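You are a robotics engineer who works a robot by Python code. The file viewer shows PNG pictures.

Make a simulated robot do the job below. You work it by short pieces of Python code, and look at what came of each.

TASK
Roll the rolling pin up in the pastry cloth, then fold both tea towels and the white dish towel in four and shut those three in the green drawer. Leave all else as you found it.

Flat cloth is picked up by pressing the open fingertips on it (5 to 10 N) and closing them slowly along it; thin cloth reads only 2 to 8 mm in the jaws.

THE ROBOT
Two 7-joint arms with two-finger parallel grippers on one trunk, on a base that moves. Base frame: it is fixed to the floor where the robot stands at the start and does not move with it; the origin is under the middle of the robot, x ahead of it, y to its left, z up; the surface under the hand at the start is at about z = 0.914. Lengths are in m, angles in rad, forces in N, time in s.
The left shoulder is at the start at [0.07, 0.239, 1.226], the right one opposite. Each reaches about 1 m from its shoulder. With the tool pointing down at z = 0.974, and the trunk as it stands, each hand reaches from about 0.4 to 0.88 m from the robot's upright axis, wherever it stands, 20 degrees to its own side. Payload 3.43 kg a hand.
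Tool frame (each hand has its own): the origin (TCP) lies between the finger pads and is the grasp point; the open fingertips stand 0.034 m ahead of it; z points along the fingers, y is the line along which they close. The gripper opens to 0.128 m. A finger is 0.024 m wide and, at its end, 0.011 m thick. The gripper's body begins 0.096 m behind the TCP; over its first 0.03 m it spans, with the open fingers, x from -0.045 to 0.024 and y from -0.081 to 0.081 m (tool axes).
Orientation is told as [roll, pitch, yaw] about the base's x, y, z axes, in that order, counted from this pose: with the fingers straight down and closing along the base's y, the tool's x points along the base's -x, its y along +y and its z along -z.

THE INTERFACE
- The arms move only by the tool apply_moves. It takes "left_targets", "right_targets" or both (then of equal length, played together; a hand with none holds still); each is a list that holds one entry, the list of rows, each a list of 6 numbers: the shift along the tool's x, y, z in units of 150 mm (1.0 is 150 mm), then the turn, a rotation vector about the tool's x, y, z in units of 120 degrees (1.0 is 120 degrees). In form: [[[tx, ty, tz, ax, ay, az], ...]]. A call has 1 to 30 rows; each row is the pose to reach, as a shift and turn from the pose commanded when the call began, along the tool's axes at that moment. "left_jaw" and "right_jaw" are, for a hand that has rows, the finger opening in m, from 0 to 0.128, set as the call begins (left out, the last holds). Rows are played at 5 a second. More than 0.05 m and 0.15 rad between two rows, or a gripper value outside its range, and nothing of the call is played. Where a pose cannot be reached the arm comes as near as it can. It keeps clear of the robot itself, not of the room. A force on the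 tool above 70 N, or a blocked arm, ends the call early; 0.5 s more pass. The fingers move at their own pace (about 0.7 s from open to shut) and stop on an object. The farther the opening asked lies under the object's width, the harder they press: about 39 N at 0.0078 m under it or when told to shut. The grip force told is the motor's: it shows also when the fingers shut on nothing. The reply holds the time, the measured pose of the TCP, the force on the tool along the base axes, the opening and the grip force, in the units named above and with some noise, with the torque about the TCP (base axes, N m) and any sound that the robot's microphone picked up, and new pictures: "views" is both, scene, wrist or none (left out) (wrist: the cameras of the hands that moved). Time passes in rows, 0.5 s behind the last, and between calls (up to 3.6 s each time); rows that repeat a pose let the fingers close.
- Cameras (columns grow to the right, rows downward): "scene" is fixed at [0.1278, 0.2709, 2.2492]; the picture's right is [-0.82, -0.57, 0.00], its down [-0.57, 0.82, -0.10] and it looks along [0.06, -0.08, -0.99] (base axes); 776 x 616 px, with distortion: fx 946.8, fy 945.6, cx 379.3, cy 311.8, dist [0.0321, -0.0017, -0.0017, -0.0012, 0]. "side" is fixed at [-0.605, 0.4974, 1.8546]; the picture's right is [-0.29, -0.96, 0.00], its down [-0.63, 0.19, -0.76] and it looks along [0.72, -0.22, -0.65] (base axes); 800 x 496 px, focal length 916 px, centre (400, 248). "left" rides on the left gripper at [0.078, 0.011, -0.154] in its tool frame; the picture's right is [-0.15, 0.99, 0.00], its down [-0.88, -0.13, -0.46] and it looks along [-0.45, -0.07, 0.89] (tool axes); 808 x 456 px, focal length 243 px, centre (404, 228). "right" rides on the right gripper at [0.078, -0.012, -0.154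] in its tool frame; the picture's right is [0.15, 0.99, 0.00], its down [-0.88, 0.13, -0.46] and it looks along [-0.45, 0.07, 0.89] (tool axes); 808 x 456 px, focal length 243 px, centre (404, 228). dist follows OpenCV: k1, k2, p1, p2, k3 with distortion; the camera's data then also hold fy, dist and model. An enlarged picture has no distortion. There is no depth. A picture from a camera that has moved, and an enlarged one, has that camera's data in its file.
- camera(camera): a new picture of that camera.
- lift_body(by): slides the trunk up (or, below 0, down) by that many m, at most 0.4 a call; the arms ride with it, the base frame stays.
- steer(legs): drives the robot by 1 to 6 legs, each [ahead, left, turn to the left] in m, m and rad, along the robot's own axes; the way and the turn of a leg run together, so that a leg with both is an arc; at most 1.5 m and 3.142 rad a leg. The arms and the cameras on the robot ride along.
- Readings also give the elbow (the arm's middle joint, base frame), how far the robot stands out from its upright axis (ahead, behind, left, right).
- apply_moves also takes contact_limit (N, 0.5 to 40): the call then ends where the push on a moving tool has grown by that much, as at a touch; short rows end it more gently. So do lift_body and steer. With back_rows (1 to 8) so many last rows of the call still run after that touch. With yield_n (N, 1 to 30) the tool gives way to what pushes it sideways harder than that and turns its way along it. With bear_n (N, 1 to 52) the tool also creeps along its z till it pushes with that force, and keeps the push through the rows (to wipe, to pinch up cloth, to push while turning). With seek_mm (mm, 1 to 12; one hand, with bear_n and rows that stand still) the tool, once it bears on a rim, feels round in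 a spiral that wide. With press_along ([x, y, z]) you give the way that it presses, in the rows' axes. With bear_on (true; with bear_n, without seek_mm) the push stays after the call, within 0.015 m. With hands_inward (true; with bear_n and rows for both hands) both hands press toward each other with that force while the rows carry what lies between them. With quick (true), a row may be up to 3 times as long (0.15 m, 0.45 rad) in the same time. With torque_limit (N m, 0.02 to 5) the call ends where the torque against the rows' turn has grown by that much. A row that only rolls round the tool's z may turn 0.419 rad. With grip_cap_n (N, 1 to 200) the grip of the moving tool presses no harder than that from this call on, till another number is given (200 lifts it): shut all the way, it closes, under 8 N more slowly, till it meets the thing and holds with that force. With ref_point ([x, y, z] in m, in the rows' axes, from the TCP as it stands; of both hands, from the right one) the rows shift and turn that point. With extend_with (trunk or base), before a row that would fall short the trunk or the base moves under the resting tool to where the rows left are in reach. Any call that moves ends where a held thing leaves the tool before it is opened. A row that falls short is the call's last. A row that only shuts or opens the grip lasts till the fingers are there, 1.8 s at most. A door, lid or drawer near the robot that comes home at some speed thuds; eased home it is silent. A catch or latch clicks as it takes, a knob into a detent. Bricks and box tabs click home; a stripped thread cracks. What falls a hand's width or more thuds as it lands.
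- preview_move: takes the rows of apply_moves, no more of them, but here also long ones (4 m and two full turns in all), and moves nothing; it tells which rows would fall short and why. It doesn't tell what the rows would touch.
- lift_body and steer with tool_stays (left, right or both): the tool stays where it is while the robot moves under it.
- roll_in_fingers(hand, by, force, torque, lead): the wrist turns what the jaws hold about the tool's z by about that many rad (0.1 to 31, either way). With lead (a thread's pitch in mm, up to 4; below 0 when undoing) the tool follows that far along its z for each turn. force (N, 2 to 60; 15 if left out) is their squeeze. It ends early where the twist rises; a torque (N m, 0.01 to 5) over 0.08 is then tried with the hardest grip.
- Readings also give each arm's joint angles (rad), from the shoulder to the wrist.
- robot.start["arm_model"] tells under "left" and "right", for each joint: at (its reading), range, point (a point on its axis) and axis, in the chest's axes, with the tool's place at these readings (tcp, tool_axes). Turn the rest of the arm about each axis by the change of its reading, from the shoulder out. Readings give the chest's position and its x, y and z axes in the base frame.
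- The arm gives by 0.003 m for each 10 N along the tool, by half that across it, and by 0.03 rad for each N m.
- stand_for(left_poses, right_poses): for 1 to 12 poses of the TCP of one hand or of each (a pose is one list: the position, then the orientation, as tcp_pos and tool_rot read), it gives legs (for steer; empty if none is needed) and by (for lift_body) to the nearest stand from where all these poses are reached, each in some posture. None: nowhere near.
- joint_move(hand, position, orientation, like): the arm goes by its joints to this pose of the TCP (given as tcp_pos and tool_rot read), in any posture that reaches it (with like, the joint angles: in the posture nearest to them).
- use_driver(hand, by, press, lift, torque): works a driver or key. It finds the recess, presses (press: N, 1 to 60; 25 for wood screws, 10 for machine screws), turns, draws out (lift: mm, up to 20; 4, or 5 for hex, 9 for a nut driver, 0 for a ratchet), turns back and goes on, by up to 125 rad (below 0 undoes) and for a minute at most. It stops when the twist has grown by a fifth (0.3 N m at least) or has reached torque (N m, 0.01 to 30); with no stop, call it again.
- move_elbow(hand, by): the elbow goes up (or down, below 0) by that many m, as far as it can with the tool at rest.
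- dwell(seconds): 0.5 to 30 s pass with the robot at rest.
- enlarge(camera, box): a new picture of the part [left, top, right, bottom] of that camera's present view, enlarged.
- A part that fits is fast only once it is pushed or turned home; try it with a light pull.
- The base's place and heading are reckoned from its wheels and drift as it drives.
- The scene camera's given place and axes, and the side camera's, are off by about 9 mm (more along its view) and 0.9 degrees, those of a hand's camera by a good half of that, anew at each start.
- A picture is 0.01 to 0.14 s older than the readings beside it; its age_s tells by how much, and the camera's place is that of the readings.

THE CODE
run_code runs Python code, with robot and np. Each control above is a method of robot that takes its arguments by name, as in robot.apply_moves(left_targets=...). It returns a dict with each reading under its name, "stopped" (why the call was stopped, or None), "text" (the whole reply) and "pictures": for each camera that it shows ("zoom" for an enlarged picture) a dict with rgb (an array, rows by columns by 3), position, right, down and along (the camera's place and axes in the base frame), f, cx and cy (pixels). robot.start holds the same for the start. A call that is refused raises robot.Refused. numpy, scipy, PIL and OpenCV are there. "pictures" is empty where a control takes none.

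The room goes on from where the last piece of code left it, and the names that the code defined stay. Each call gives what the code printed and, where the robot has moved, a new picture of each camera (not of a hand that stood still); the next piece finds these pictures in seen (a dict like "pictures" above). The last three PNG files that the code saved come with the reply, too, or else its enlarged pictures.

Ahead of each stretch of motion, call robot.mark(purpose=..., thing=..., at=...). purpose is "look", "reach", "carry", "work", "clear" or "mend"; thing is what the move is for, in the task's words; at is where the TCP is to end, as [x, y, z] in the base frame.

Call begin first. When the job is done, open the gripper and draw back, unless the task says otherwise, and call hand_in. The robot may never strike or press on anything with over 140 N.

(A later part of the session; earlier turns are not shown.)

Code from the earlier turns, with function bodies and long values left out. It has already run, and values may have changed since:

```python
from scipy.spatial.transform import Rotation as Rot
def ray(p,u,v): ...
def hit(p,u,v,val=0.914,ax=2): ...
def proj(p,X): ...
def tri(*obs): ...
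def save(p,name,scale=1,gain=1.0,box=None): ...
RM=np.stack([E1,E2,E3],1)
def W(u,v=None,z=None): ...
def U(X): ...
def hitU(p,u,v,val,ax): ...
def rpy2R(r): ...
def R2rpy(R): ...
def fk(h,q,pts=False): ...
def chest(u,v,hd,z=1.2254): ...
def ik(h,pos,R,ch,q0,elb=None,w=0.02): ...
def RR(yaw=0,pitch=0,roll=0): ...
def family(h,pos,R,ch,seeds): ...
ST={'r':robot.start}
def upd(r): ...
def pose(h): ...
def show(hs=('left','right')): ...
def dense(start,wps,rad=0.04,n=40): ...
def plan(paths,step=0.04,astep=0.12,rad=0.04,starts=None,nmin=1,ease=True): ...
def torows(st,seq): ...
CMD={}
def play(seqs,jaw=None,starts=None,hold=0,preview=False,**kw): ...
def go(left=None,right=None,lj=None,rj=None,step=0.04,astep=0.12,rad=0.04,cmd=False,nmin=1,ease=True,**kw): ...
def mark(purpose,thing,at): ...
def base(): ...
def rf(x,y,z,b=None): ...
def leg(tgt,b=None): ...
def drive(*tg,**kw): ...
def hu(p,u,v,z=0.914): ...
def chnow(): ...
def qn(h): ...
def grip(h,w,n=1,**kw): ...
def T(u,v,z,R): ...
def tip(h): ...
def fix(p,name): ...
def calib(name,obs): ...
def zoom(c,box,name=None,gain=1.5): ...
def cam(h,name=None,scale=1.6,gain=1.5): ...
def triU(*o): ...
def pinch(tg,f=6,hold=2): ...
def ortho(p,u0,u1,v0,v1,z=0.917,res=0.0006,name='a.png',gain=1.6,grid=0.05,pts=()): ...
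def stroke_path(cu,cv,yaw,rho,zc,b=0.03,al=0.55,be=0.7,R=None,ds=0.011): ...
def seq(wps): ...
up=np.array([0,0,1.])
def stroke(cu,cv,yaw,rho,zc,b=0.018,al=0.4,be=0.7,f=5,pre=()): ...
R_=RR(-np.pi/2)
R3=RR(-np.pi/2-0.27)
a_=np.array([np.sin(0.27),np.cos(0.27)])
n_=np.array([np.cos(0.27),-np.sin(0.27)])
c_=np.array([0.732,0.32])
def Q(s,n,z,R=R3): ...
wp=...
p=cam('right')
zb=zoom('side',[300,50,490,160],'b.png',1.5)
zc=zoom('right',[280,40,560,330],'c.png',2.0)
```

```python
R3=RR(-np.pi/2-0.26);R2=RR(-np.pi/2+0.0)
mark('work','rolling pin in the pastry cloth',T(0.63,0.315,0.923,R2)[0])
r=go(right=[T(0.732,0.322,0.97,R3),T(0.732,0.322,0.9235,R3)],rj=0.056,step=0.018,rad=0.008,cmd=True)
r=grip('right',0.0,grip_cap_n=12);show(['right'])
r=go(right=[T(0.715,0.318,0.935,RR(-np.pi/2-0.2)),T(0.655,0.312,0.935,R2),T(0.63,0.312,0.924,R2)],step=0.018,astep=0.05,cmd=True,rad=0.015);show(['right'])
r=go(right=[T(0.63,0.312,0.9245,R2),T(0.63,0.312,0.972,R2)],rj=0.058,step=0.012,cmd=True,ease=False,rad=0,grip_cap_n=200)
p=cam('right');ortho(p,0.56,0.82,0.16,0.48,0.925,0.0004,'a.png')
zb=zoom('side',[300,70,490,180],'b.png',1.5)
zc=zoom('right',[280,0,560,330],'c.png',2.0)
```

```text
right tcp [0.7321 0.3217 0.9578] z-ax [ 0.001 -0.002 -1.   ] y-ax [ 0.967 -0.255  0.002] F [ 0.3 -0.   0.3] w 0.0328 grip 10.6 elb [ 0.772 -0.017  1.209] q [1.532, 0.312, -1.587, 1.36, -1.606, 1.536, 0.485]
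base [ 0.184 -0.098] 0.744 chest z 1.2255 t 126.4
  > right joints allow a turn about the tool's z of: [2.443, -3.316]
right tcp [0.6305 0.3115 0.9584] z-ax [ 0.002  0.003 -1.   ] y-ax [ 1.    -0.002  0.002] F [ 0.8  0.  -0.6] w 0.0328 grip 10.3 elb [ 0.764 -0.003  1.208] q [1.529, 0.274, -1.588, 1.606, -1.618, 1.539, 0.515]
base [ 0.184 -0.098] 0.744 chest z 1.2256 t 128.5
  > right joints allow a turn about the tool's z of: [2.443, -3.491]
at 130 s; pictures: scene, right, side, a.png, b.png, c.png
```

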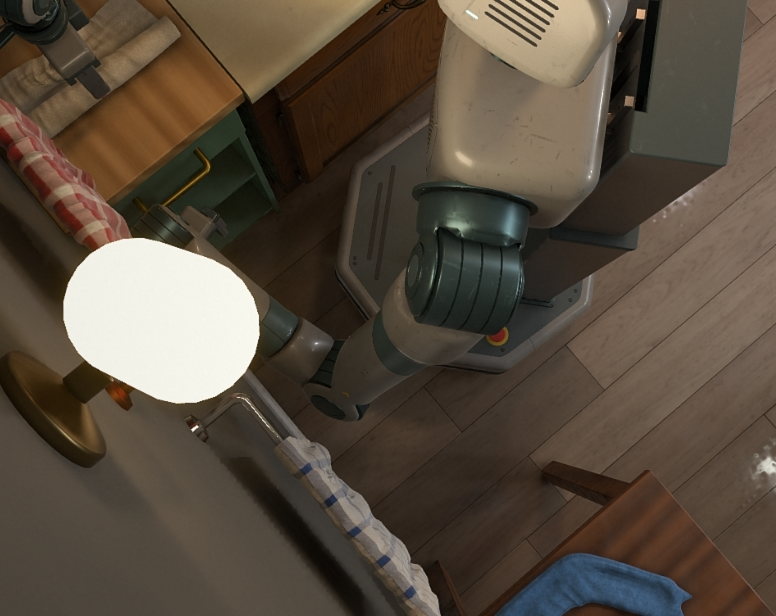

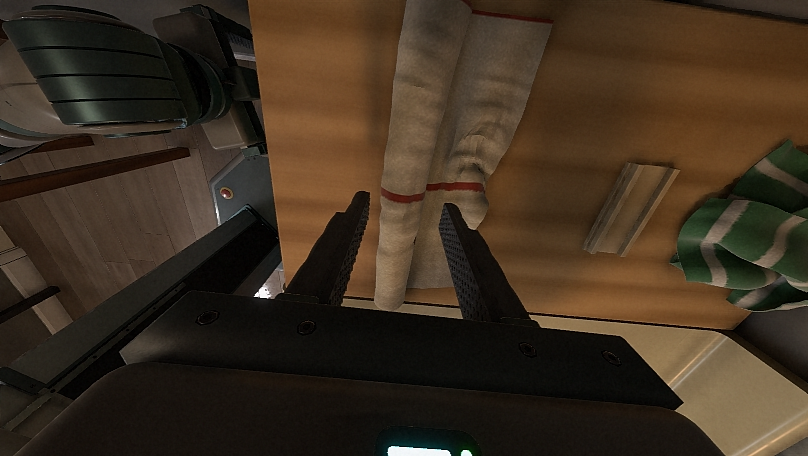

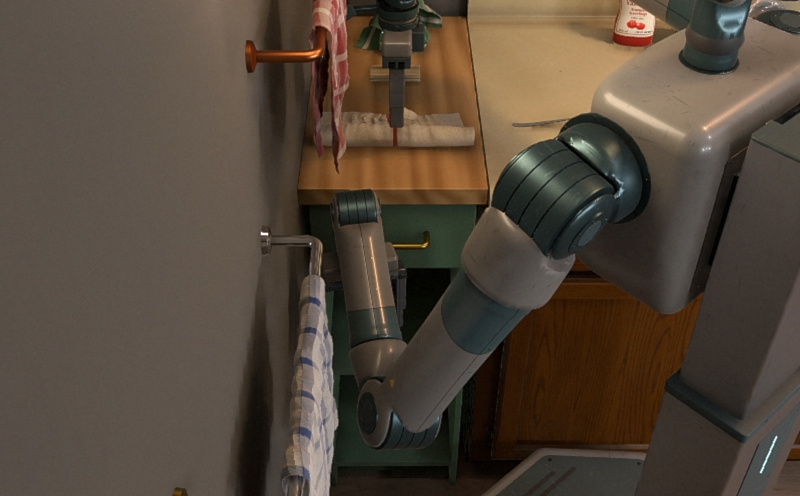

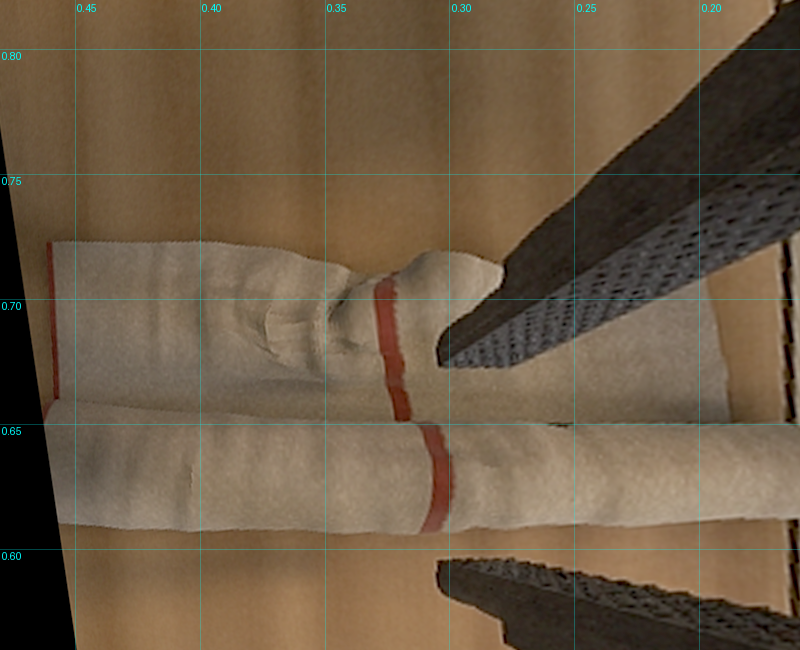

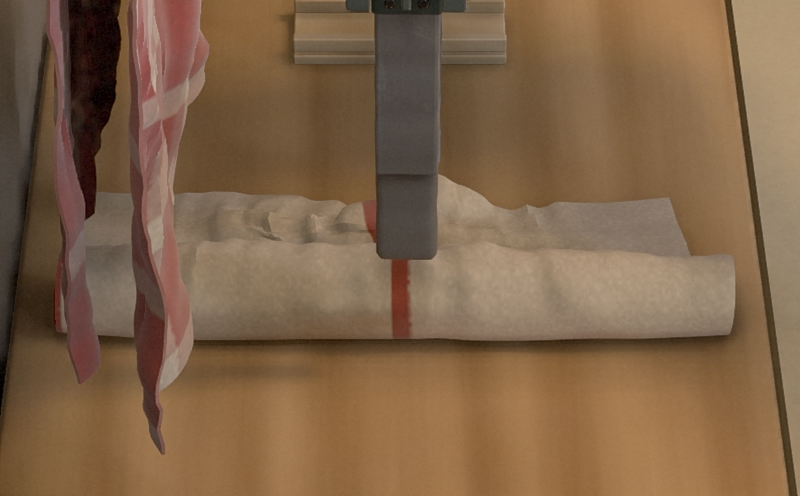

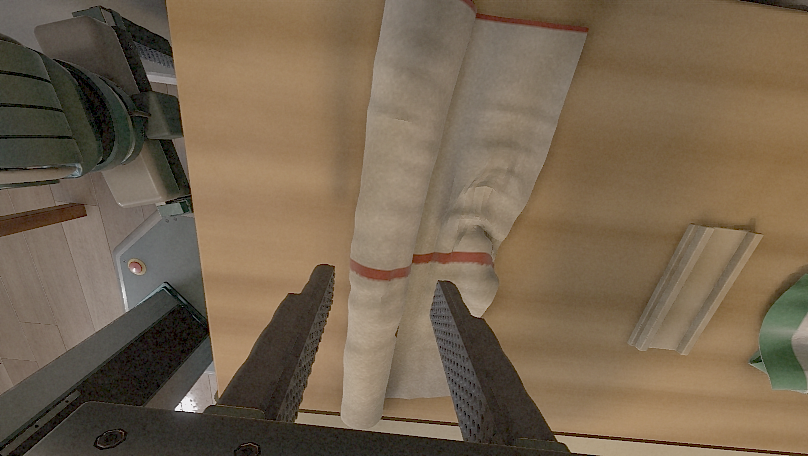

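```python
def stroke2(cu,cv,yaw=0.0,rho=0.018,zc=0.932,b=0.02,ph=0.3,be=0.95,f=5,pre=(),ds=0.007):
    R_=RM@Rot.from_euler('z',yaw).as_matrix()@RM.T@RR(-np.pi/2,-ph);t=np.array([np.cos(ph),-np.sin(ph)]);pts=[]
    for s in np.linspace(0,b,8):pts.append(np.array([s+rho*np.sin(ph),rho*np.cos(ph)])+(s-b/2)*t)
    for th in np.linspace(ph,be,10)[1:]:pts.append(np.array([b+rho*(th-ph)+rho*np.sin(th),rho*np.cos(th)])+b/2*t)
    pts=np.array(pts);n=int(np.ceil((pts[-1,0]-pts[0,0])/ds));xs=np.linspace(pts[0,0],pts[-1,0],n+1);zs=np.interp(xs,pts[:,0],pts[:,1])
    sp=[T(cu+x*np.cos(yaw),cv+x*np.sin(yaw),zc+z,R_) for x,z in zip(xs,zs)];ax=U(R_[:,2])
    mark('work','rolling pin in the pastry cloth',sp[-1][0])
    go(right=list(pre)+[(sp[0][0]-0.018*ax,R_),(sp[0][0]-0.002*ax,R_)],step=0.025,rad=0.012)
    s=seq([(p-0.001*ax,R) for p,R in sp])
    r=play({'right':[s[0]]*2+s[1:]},starts={'right':CMD['right']},bear_n=f);CMD.pop('right',None);show(['right']);print(tip('right'),sp[-1][0]+0.034*ax)
r=go(right=[T(0.63,0.313,0.975,RR(-np.pi/2,-0.3))],rj=0.0,astep=0.1,cmd=True);print(ST['r']['right_width'])
stroke2(0.629,0.315)
p=cam('right');ortho(p,0.56,0.82,0.16,0.48,0.928,0.0004,'a.png')
zb=zoom('side',[300,70,490,180],'b.png',1.5)
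```

```text
0.0
right tcp [0.6906 0.3147 0.9589] z-ax [-0.293 -0.004 -0.956] y-ax [ 0.956 -0.003 -0.293] F [-0.9  0.6 -0.5] w 0.0 grip 30.0 elb [ 0.776 -0.025  1.183] q [1.468, 0.333, -1.487, 1.312, -1.386, 1.552, 0.155]
base [ 0.184 -0.098] 0.744 chest z 1.2223 t 134.9
  > right joints allow a turn about the tool's z of: [2.967, -3.142]
[0.6806 0.3146 0.9264] [0.6849 0.315  0.9395]
at 135 s; pictures: scene, right, side, a.png, b.png
```

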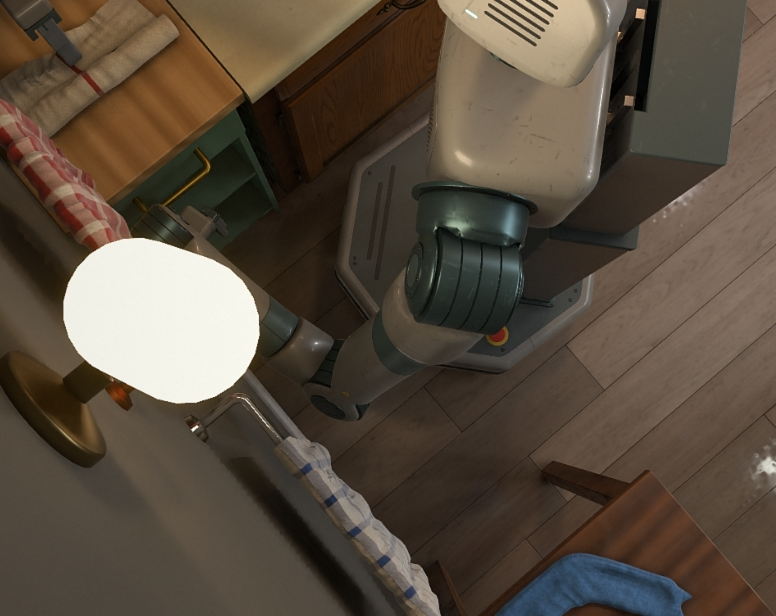

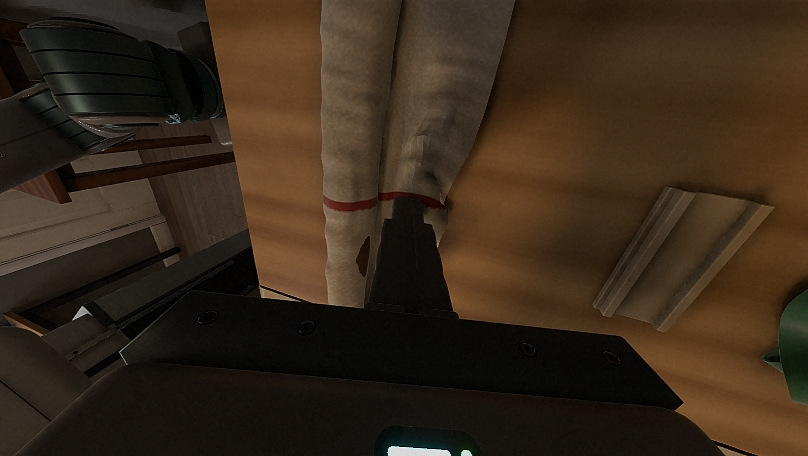

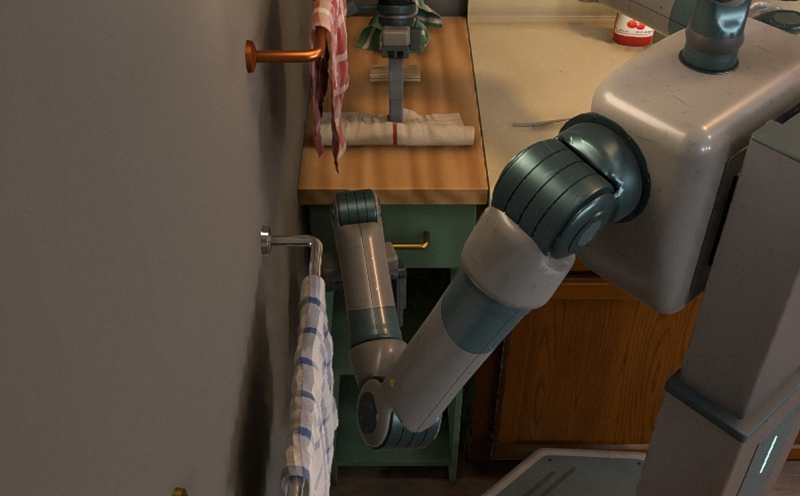

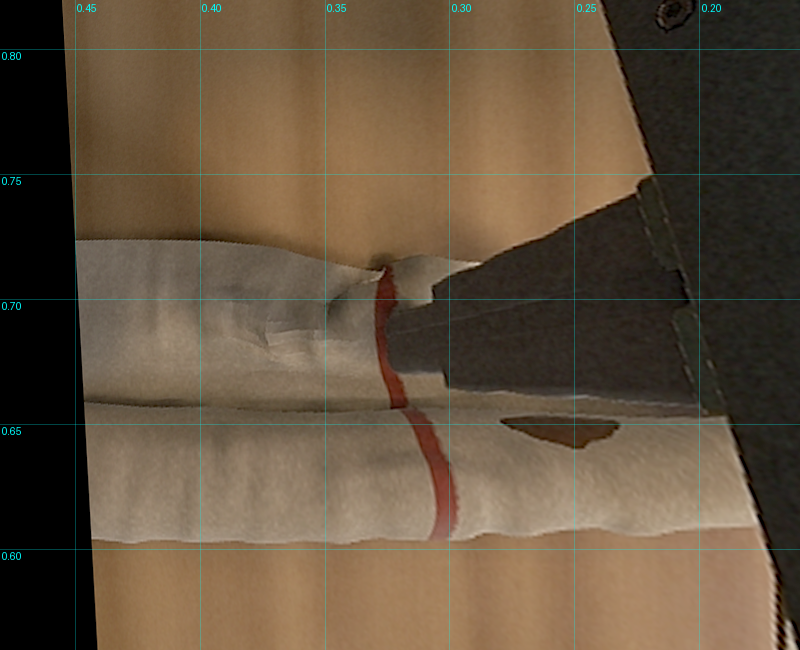

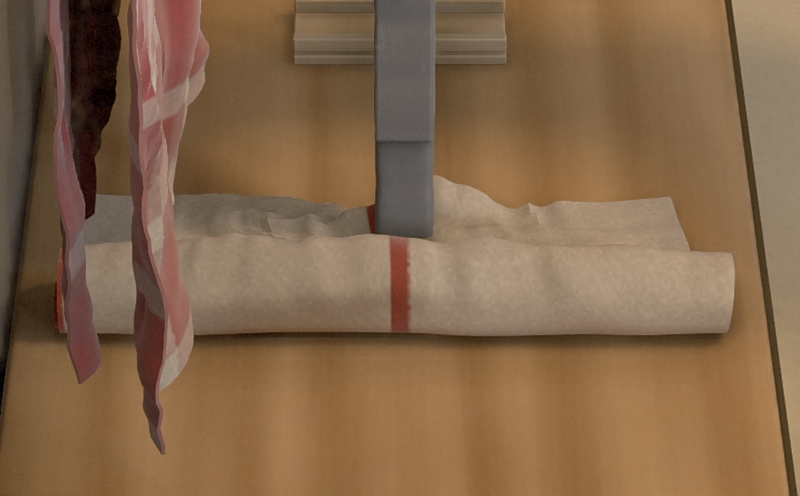

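```python
R_=RR(-np.pi/2,-0.05);c=0.631
mark('work','rolling pin in the pastry cloth',T(c+0.025,0.315,0.948,R_)[0])
r=go(right=[T(0.688,0.315,0.965,RR(-np.pi/2,-0.2)),T(c-0.006,0.315,0.972,R_),T(c-0.006,0.315,0.951,R_)],step=0.025,rad=0.012)
r=play({'right':[CMD['right']]*3},starts={'right':CMD['right']},bear_n=6);CMD.pop('right',None);show(['right']);print(tip('right'))
za=zoom('right',[340,140,480,240],'a.png',2.0)
p0,R0_=pose('right');p0=U(p0)
r=play({'right':seq([(p0+[x,0,0],R0_) for x in (0.004,0.010,0.016,0.022,0.028)])},bear_n=6);CMD.pop('right',None);show(['right']);print(tip('right'))
zc=zoom('right',[340,140,480,240],'c.png',2.0)
p=cam('right');ortho(p,0.56,0.82,0.16,0.48,0.928,0.0004,'b.png')
```

```text
right tcp [0.6264 0.3153 0.9799] z-ax [-0.051  0.005 -0.999] y-ax [ 0.999  0.004 -0.051] F [-0.5 -0.6  2.3] w 0.0 grip 30.4 elb [ 0.764 -0.002  1.217] q [1.557, 0.274, -1.56, 1.583, -1.546, 1.548, 0.483]
base [ 0.184 -0.098] 0.744 chest z 1.2224 t 137.3
  > right joints allow a turn about the tool's z of: [2.443, -3.316]
[0.6246 0.3155 0.9459]
right tcp [0.6524 0.3154 0.979 ] z-ax [-0.054  0.009 -0.999] y-ax [ 0.999  0.006 -0.054] F [-3.4 -0.7  7.6] w 0.0 grip 30.2 elb [ 0.769 -0.01   1.215] q [1.552, 0.297, -1.559, 1.534, -1.545, 1.546, 0.408]
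base [ 0.1839 -0.0981] 0.744 chest z 1.2224 t 139.0
  > right joints allow a turn about the tool's z of: [2.618, -3.316]
[0.6506 0.3157 0.9451]
at 139 s; pictures: scene, right, side, a.png, c.png, b.png
```

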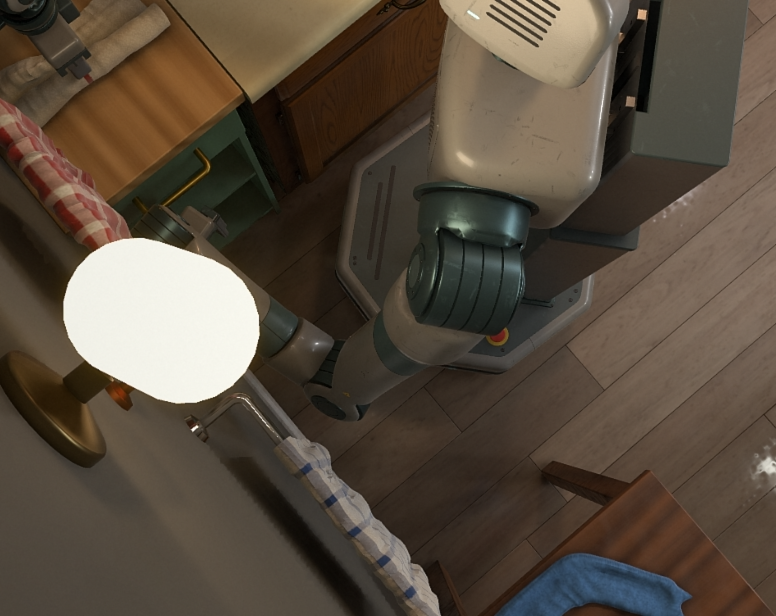

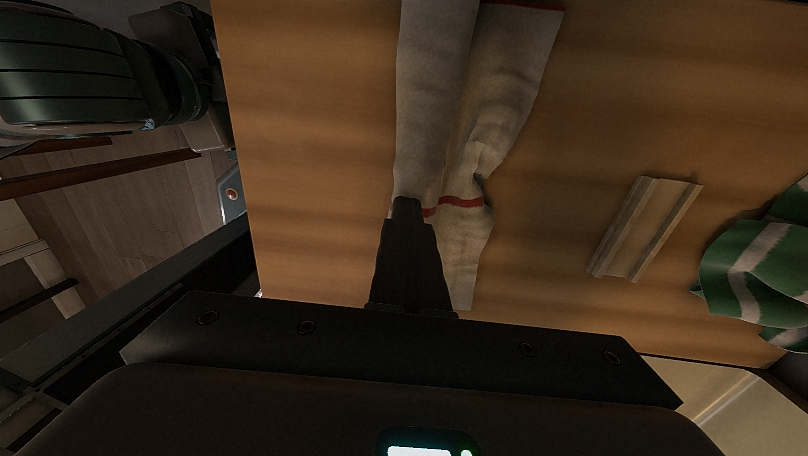

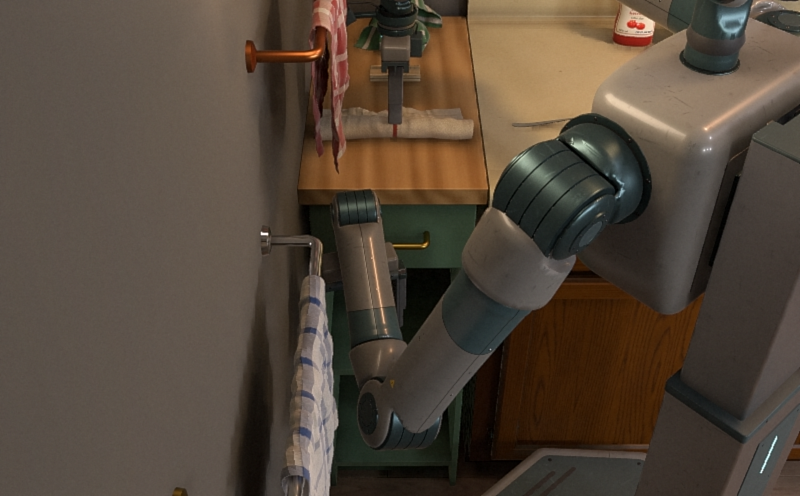

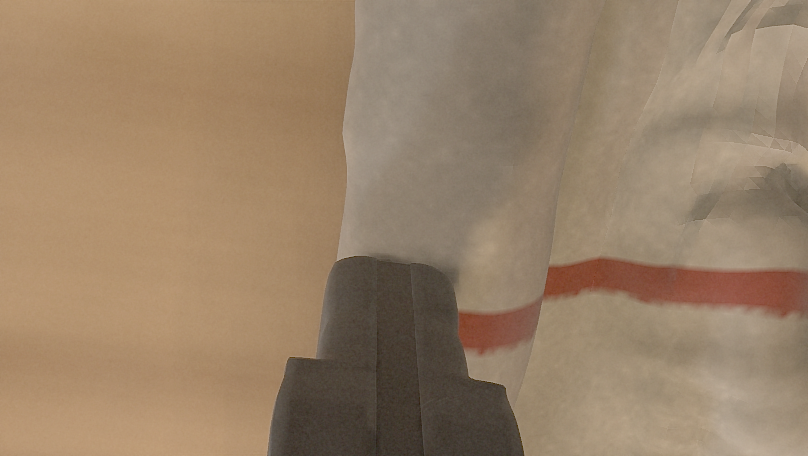

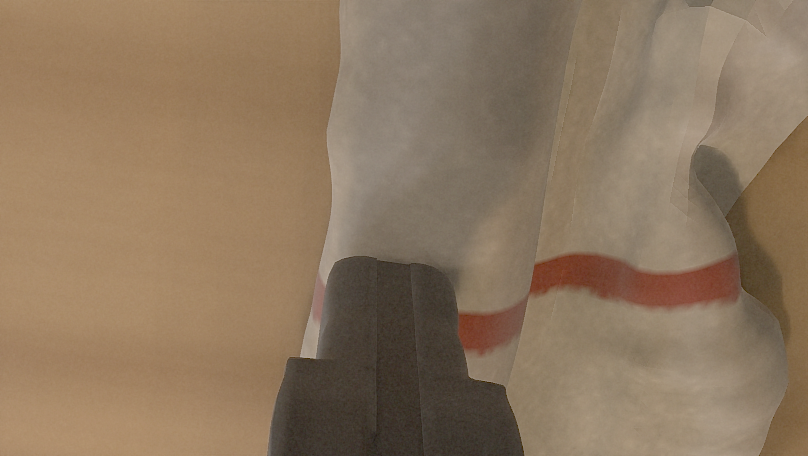

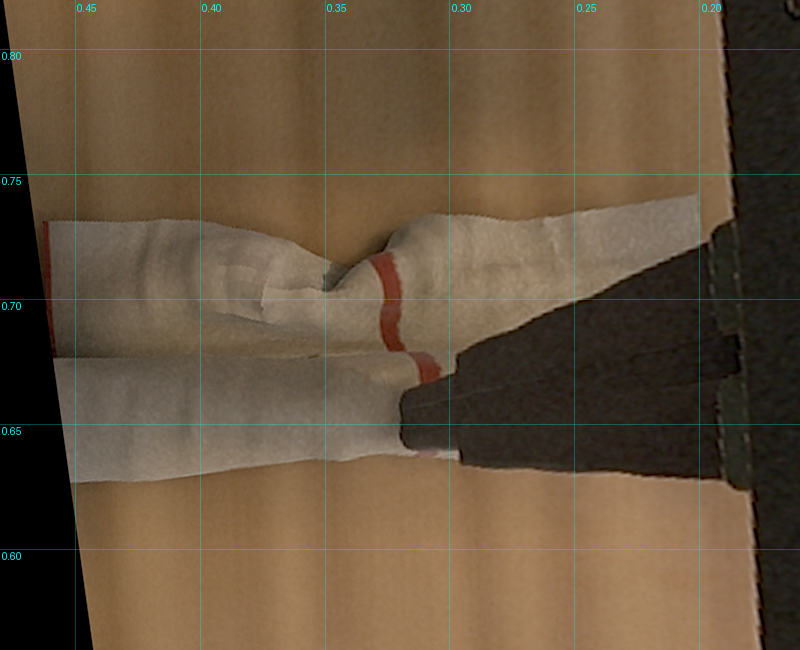

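```python
def stroke3(cu,cv,yaw=0.0,rho=0.017,zc=0.930,pit=0.25,t0=0.12,t1=1.05,f=6,pre=(),n=6):
    R_=RM@Rot.from_euler('z',yaw).as_matrix()@RM.T@RR(-np.pi/2,pit);off=0.008*np.array([np.cos(pit),np.sin(pit)])
    pts=[np.array([rho*(t-t0)+rho*np.sin(t),rho*np.cos(t)])+off for t in np.linspace(t0,t1,n+1)]
    sp=[T(cu+x*np.cos(yaw),cv+x*np.sin(yaw),zc+z,R_) for x,z in pts];ax=U(R_[:,2])
    mark('work','rolling pin in the pastry cloth',sp[-1][0])
    go(right=list(pre)+[(sp[0][0]+0.016*up,R_),(sp[0][0]+0.001*up,R_)],step=0.02,rad=0.008)
    s=seq(sp)
    r=play({'right':[s[0]]*3+s[1:]},starts={'right':CMD['right']},bear_n=f);CMD.pop('right',None);show(['right']);print(tip('right'),sp[-1][0]+0.034*ax)
t=tip('right')
stroke3(0.657,0.316,pre=[T(t[0],t[1],0.964,RR(-np.pi/2,0.05))])
zc=zoom('right',[340,140,480,240],'c.png',2.0)
p=cam('right');ortho(p,0.56,0.82,0.16,0.48,0.928,0.0004,'a.png')
zb=zoom('side',[300,70,490,180],'b.png',1.5)
```

```text
right tcp [0.6897 0.3154 0.9674] z-ax [ 0.254 -0.009 -0.967] y-ax [0.967 0.001 0.254] F [-0.3 -1.1 -0.2] w 0.0 grip 30.2 elb [0.759 0.004 1.235] q [1.609, 0.255, -1.691, 1.583, -1.758, 1.59, 0.513]
base [ 0.184 -0.098] 0.744 chest z 1.2223 t 143.0
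  > right joints allow a turn about the tool's z of: [2.618, -3.491]
[0.6984 0.3151 0.9345] [0.6953 0.316  0.9404]
at 143 s; pictures: scene, right, side, c.png, a.png, b.png
```

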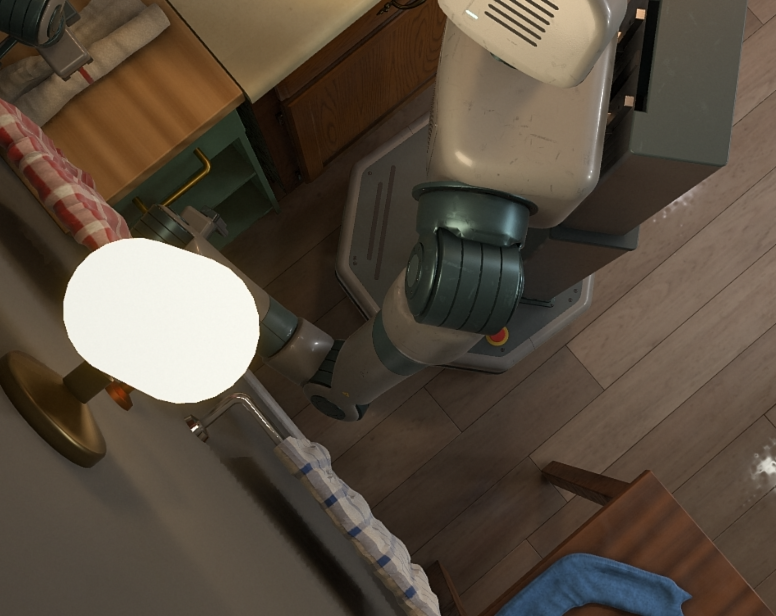

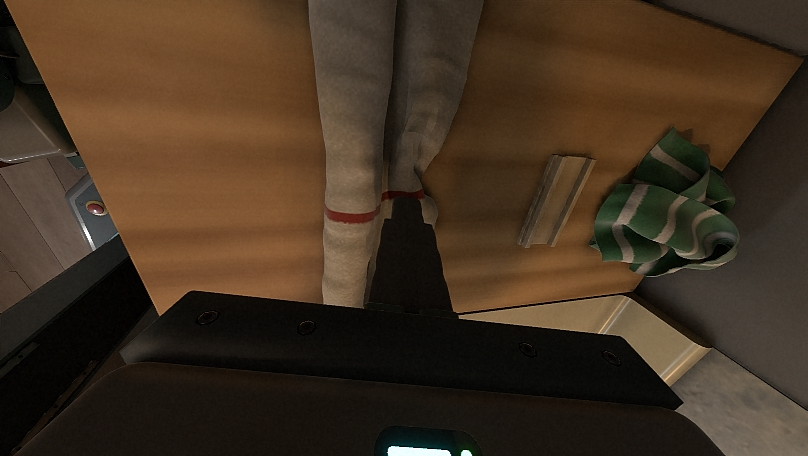

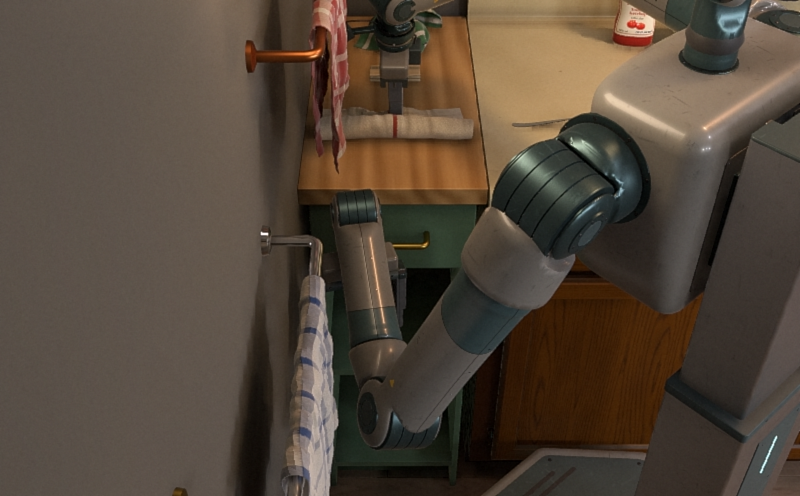

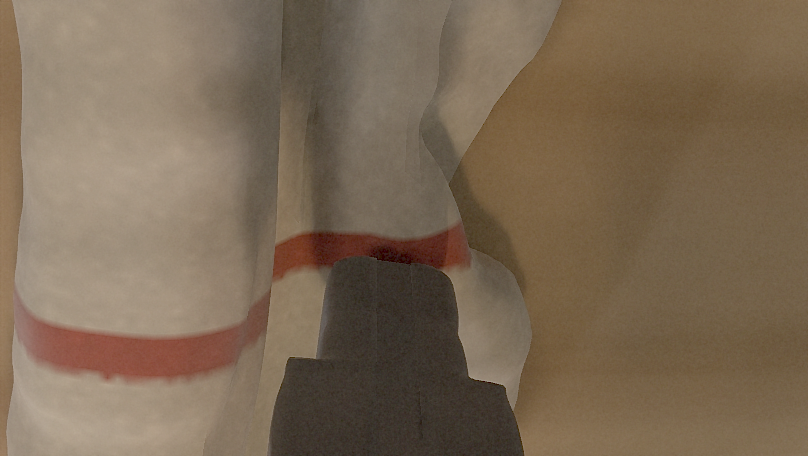

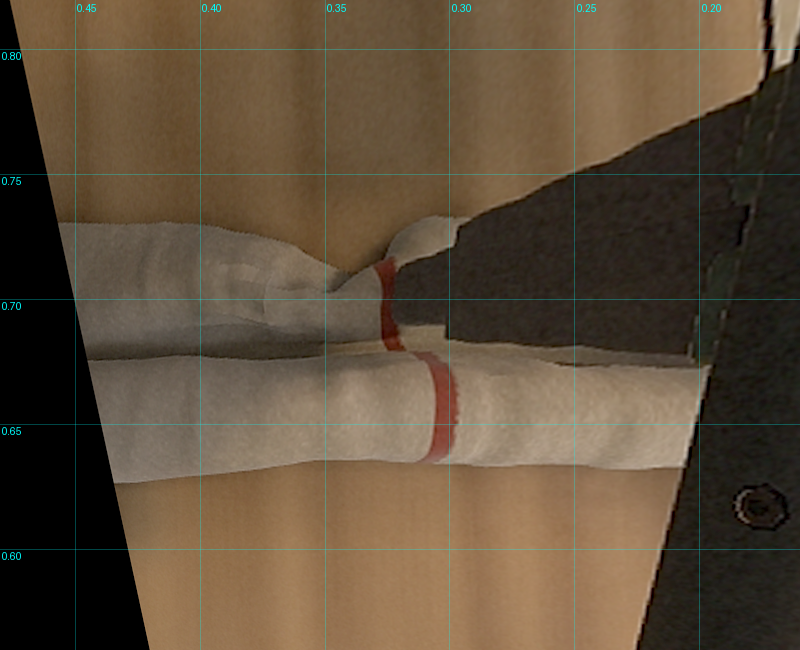

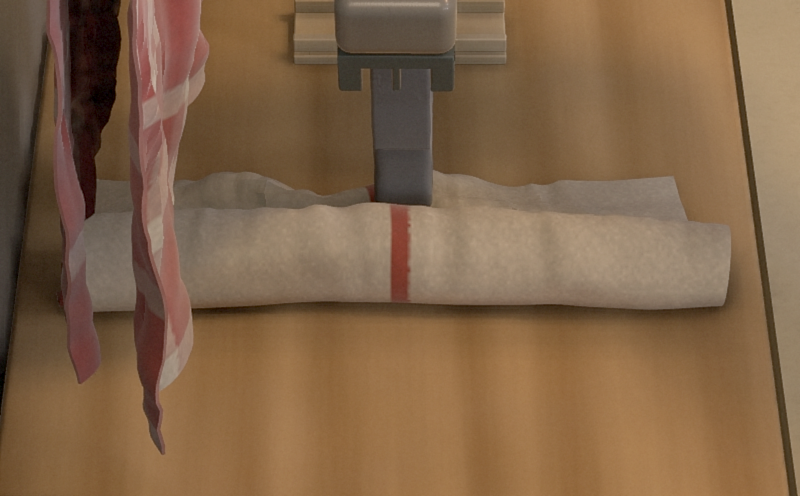

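```python
def path4(cu,cv,yaw=0.0,rho=0.017,zc=0.9295,ph=0.6,t0=0.08,be=0.95,b=0.017,ds=0.006):
    R_=RM@Rot.from_euler('z',yaw).as_matrix()@RM.T@RR(-np.pi/2,-ph);t=np.array([np.cos(ph),-np.sin(ph)]);pts=[];adv=[]
    e=lambda th:rho*np.array([np.sin(th),np.cos(th)])
    for th in np.linspace(t0,ph,8)[:-1]:a=rho*(th-t0);pts.append([a,0]+e(th)-b/2*t);adv.append(a)
    for s in np.linspace(0,b,8)[:-1]:a=rho*(ph-t0)+s;pts.append([a,0]+e(ph)+(s-b/2)*t);adv.append(a)
    for th in np.linspace(ph,be,8):a=rho*(th-t0)+b;pts.append([a,0]+e(th)+b/2*t);adv.append(a)
    pts=np.array(pts);n=int(np.ceil((pts[-1,0]-pts[0,0])/ds));xs=np.linspace(pts[0,0],pts[-1,0],n+1);zs=np.interp(xs,pts[:,0],pts[:,1])
    return [T(cu+x*np.cos(yaw),cv+x*np.sin(yaw),zc+z,R_) for x,z in zip(xs,zs)],np.interp(xs,pts[:,0],adv)
sp,adv=path4(0.6555,0.316);print(adv);R_=sp[0][1]
mark('work','rolling pin in the pastry cloth',sp[-1][0])
go(right=[T(0.70,0.316,0.968,RR(-np.pi/2,0.0)),(sp[0][0]+0.018*up,R_),(sp[0][0]+0.001*up,R_)],step=0.02,rad=0.008,astep=0.14)
pa=[float(x) for x in R_.T@W(-np.sin(0.25),0,-np.cos(0.25))]
s=seq(sp);k=int(np.searchsorted(adv,0.016))
r=play({'right':[s[0]]*3+s[1:k+1]},starts={'right':CMD['right']},bear_n=7,press_along=pa);CMD.pop('right',None);show(['right']);print(tip('right'),sp[k][0]+0.034*U(R_[:,2]),adv[k])
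zc=zoom('right',[320,140,480,250],'c.png',2.0)
p=cam('right');ortho(p,0.56,0.82,0.16,0.48,0.928,0.0004,'a.png')
zb=zoom('side',[300,70,490,180],'b.png',1.5)
```

```text
[0.     0.0029 0.0059 0.0091 0.0123 0.0154 0.0186 0.0218 0.025  0.0283
 0.0318]
right tcp [0.7016 0.316  0.9623] z-ax [-0.568  0.001 -0.823] y-ax [ 0.823  0.001 -0.568] F [-1.4 -0.5  0.3] w 0.0 grip 29.9 elb [ 0.769 -0.02   1.156] q [1.396, 0.312, -1.386, 1.058, -1.178, 1.646, -0.065]
base [ 0.184 -0.098] 0.744 chest z 1.2223 t 147.5
  > right joints allow a turn about the tool's z of: [3.491, -2.967]
[0.6823 0.3161 0.9343] [0.6848 0.316  0.9428] 0.018642996854959484
at 147 s; pictures: scene, right, side, c.png, a.png, b.png
```

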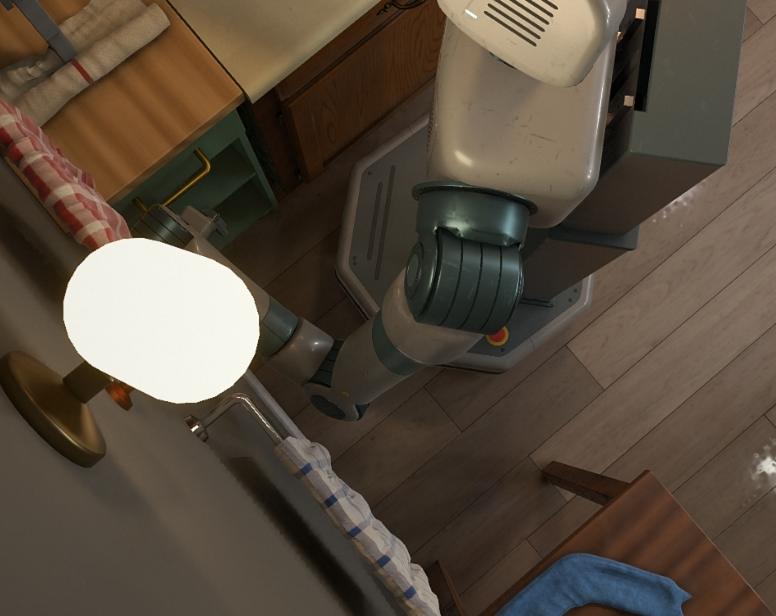

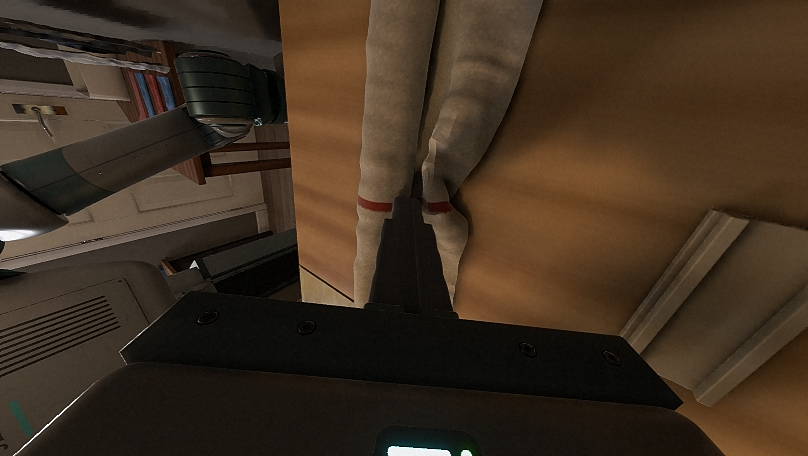

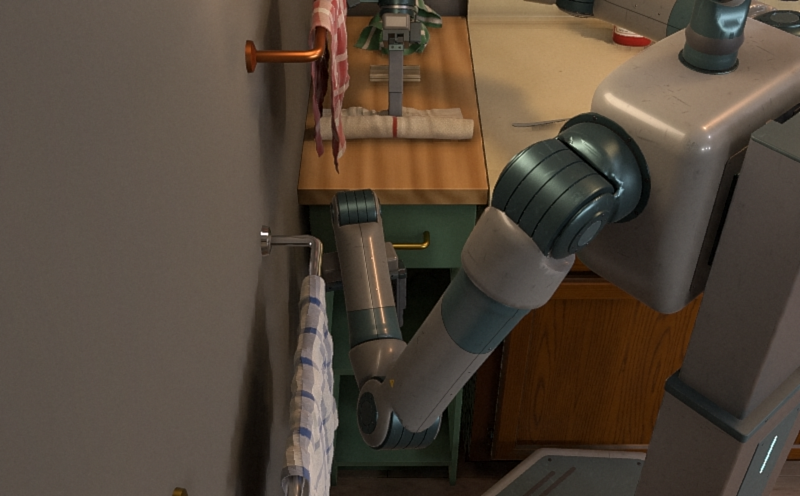

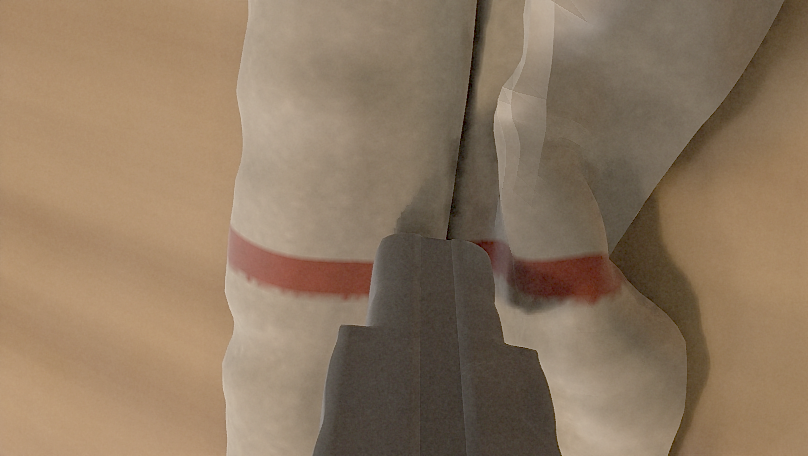

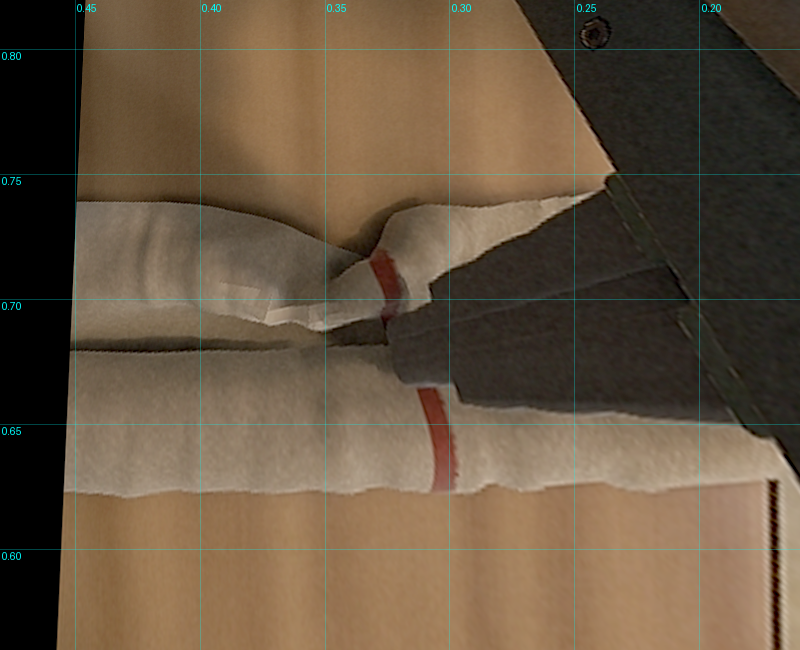

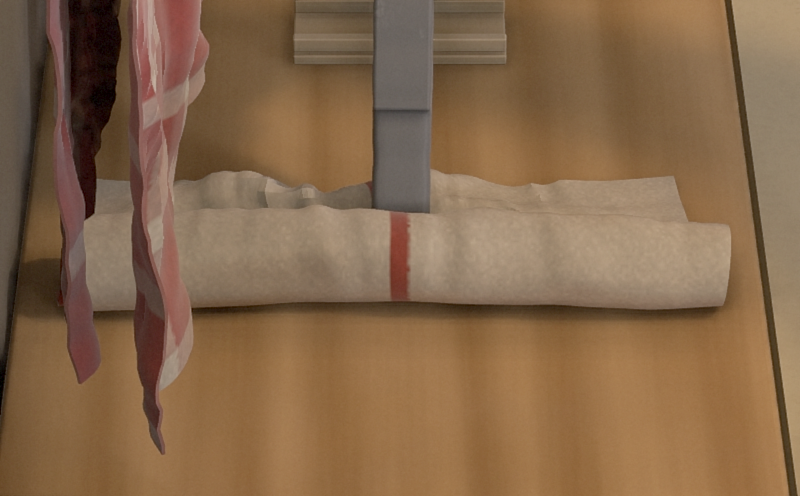

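```python
def RP(yaw,pit): return RM@Rot.from_euler('z',yaw).as_matrix()@RM.T@RR(-np.pi/2,pit)
def G(c,yaw,pit,d):
    R=RP(yaw,pit);q=np.array(c)+d*U(R[:,2]);return T(q[0],q[1],q[2],R)
def wind(cu,cv,yaw=0.0,p0=0.42,p1=-0.55,d=0.003,pre=(),du=-0.004,op=0.046,yaw1=None):
    c=np.array([cu,cv,0.9305]);yaw1=yaw if yaw1 is None else yaw1
    mark('work','rolling pin in the pastry cloth',G(c,yaw,p0,d)[0])
    go(right=list(pre)+[G(c,yaw,p0,-0.038)],rj=op,step=0.025,astep=0.14,rad=0.012,grip_cap_n=200,ease=False)
    go(right=[G(c,yaw,p0,d)],step=0.014,cmd=True,ease=False);show(['right'])
    grip('right',0.0,grip_cap_n=20);print('w',ST['r']['right_width'],ST['r']['right_finger_force'])
    wp=[G(c+[du*s,0,0.002*s+0.004*np.sin(np.pi*s)],yaw+(yaw1-yaw)*s,p0+(p1-p0)*s,d) for s in np.linspace(0,1,6)[1:]]
    go(right=wp,astep=0.11,cmd=True,rad=0);show(['right'])
    return c+[du,0,0.002]
t=tip('right')
c1=wind(0.6545,0.316,pre=[T(t[0]+0.012,t[1],0.968,RP(0,-0.35))])
zc=zoom('right',[300,100,520,270],'c.png',2.0)
p=cam('right');ortho(p,0.56,0.82,0.16,0.48,0.928,0.0004,'a.png')
zb=zoom('side',[300,70,490,180],'b.png',1.5)
```

```text
right tcp [0.6414 0.3159 0.9592] z-ax [ 0.409  0.    -0.913] y-ax [0.913 0.    0.409] F [ 0.3 -0.9  0.2] w 0.0464 grip 0.1 elb [0.734 0.041 1.242] q [1.632, 0.15, -1.773, 1.693, -1.854, 1.653, 0.733]
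base [ 0.184 -0.098] 0.744 chest z 1.2224 t 150.7
  > right joints allow a turn about the tool's z of: [2.443, -3.665]
w 0.0328 18.2
right tcp [0.6669 0.3157 0.9604] z-ax [-0.521  0.001 -0.854] y-ax [ 0.854  0.002 -0.521] F [-0.  -0.2  2.6] w 0.0324 grip 17.6 elb [ 0.772 -0.025  1.157] q [1.4, 0.326, -1.41, 1.215, -1.215, 1.578, 0.059]
base [ 0.184  -0.0981] 0.744 chest z 1.2224 t 154.2
  > right joints allow a turn about the tool's z of: [3.491, -2.967]
at 154 s; pictures: scene, right, side, c.png, a.png, b.png
```

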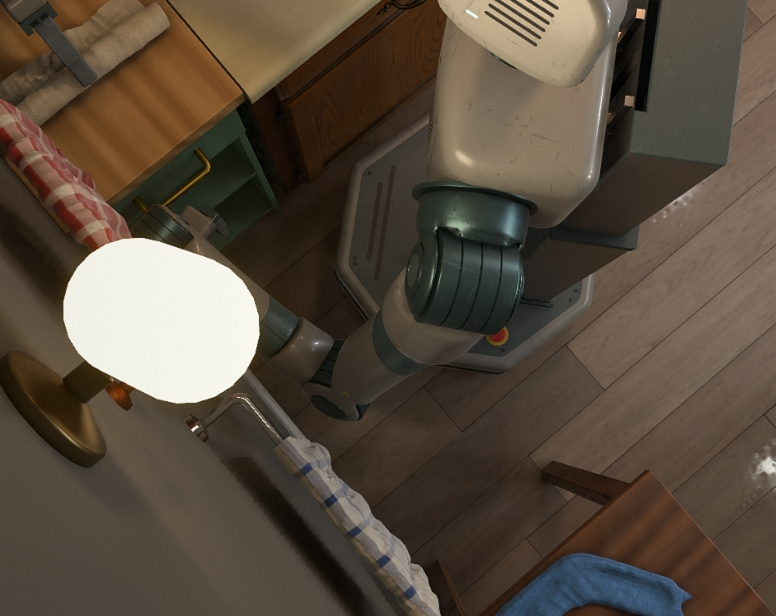

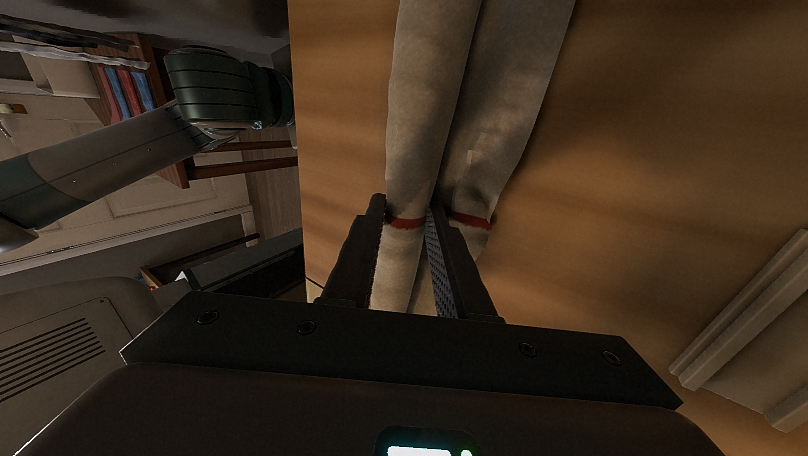

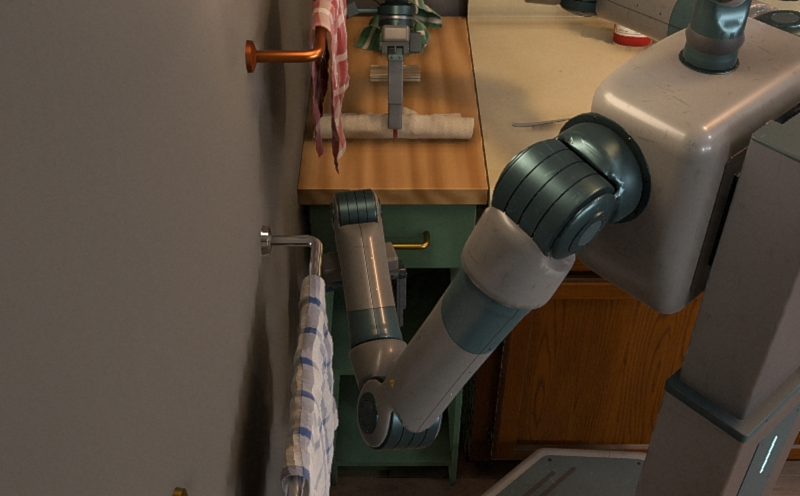

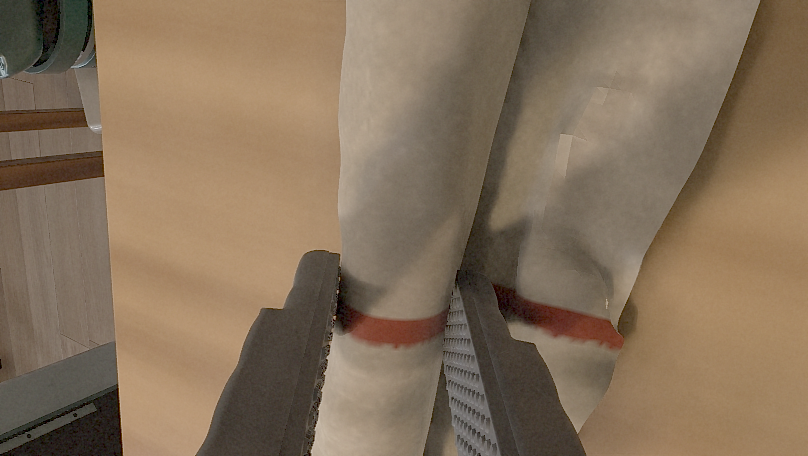

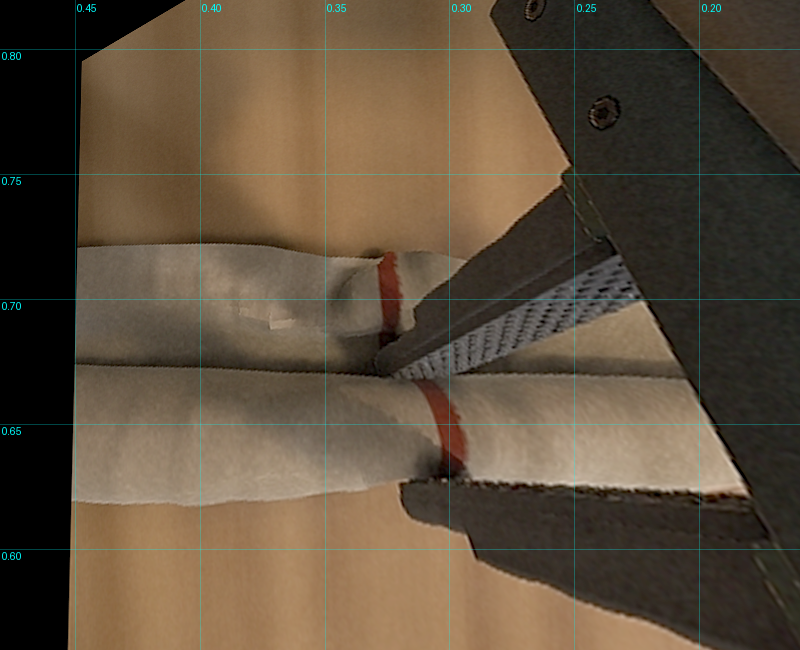

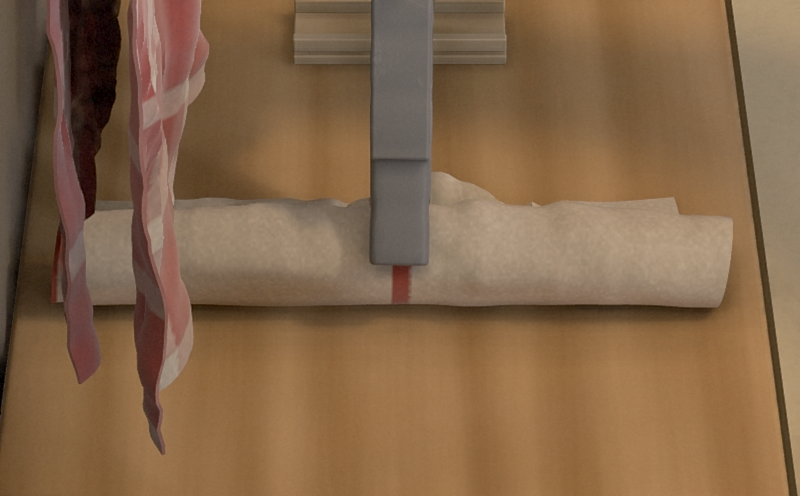

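```python
def unwind(c,yaw=0.0,p1=-0.55,d=0.003):
    c=np.array(c)
    go(right=[G(c+[0,0,0.003],yaw,p1,d-0.004),G(c+[0,0,0.006],yaw,p1,-0.03),G(c+[0,0,0.006],yaw,-0.2,-0.038)],rj=0.046,step=0.012,astep=0.14,cmd=True,ease=False,rad=0.006,grip_cap_n=200)
unwind(c1);show(['right'])
p=cam('right');ortho(p,0.56,0.82,0.16,0.48,0.925,0.0004,'a.png')
zb=zoom('side',[300,70,490,180],'b.png',1.5)
```

```text
right tcp [0.6647 0.3158 1.0087] z-ax [-0.198  0.003 -0.98 ] y-ax [ 0.98   0.001 -0.198] F [-0.3 -0.1 -0.4] w 0.0464 grip 0.1 elb [ 0.774 -0.02   1.225] q [1.576, 0.321, -1.518, 1.438, -1.388, 1.56, 0.297]
base [ 0.184 -0.098] 0.744 chest z 1.2208 t 156.0
  > right joints allow a turn about the tool's z of: [2.793, -3.316]
at 156 s; pictures: scene, right, side, a.png, b.png
```

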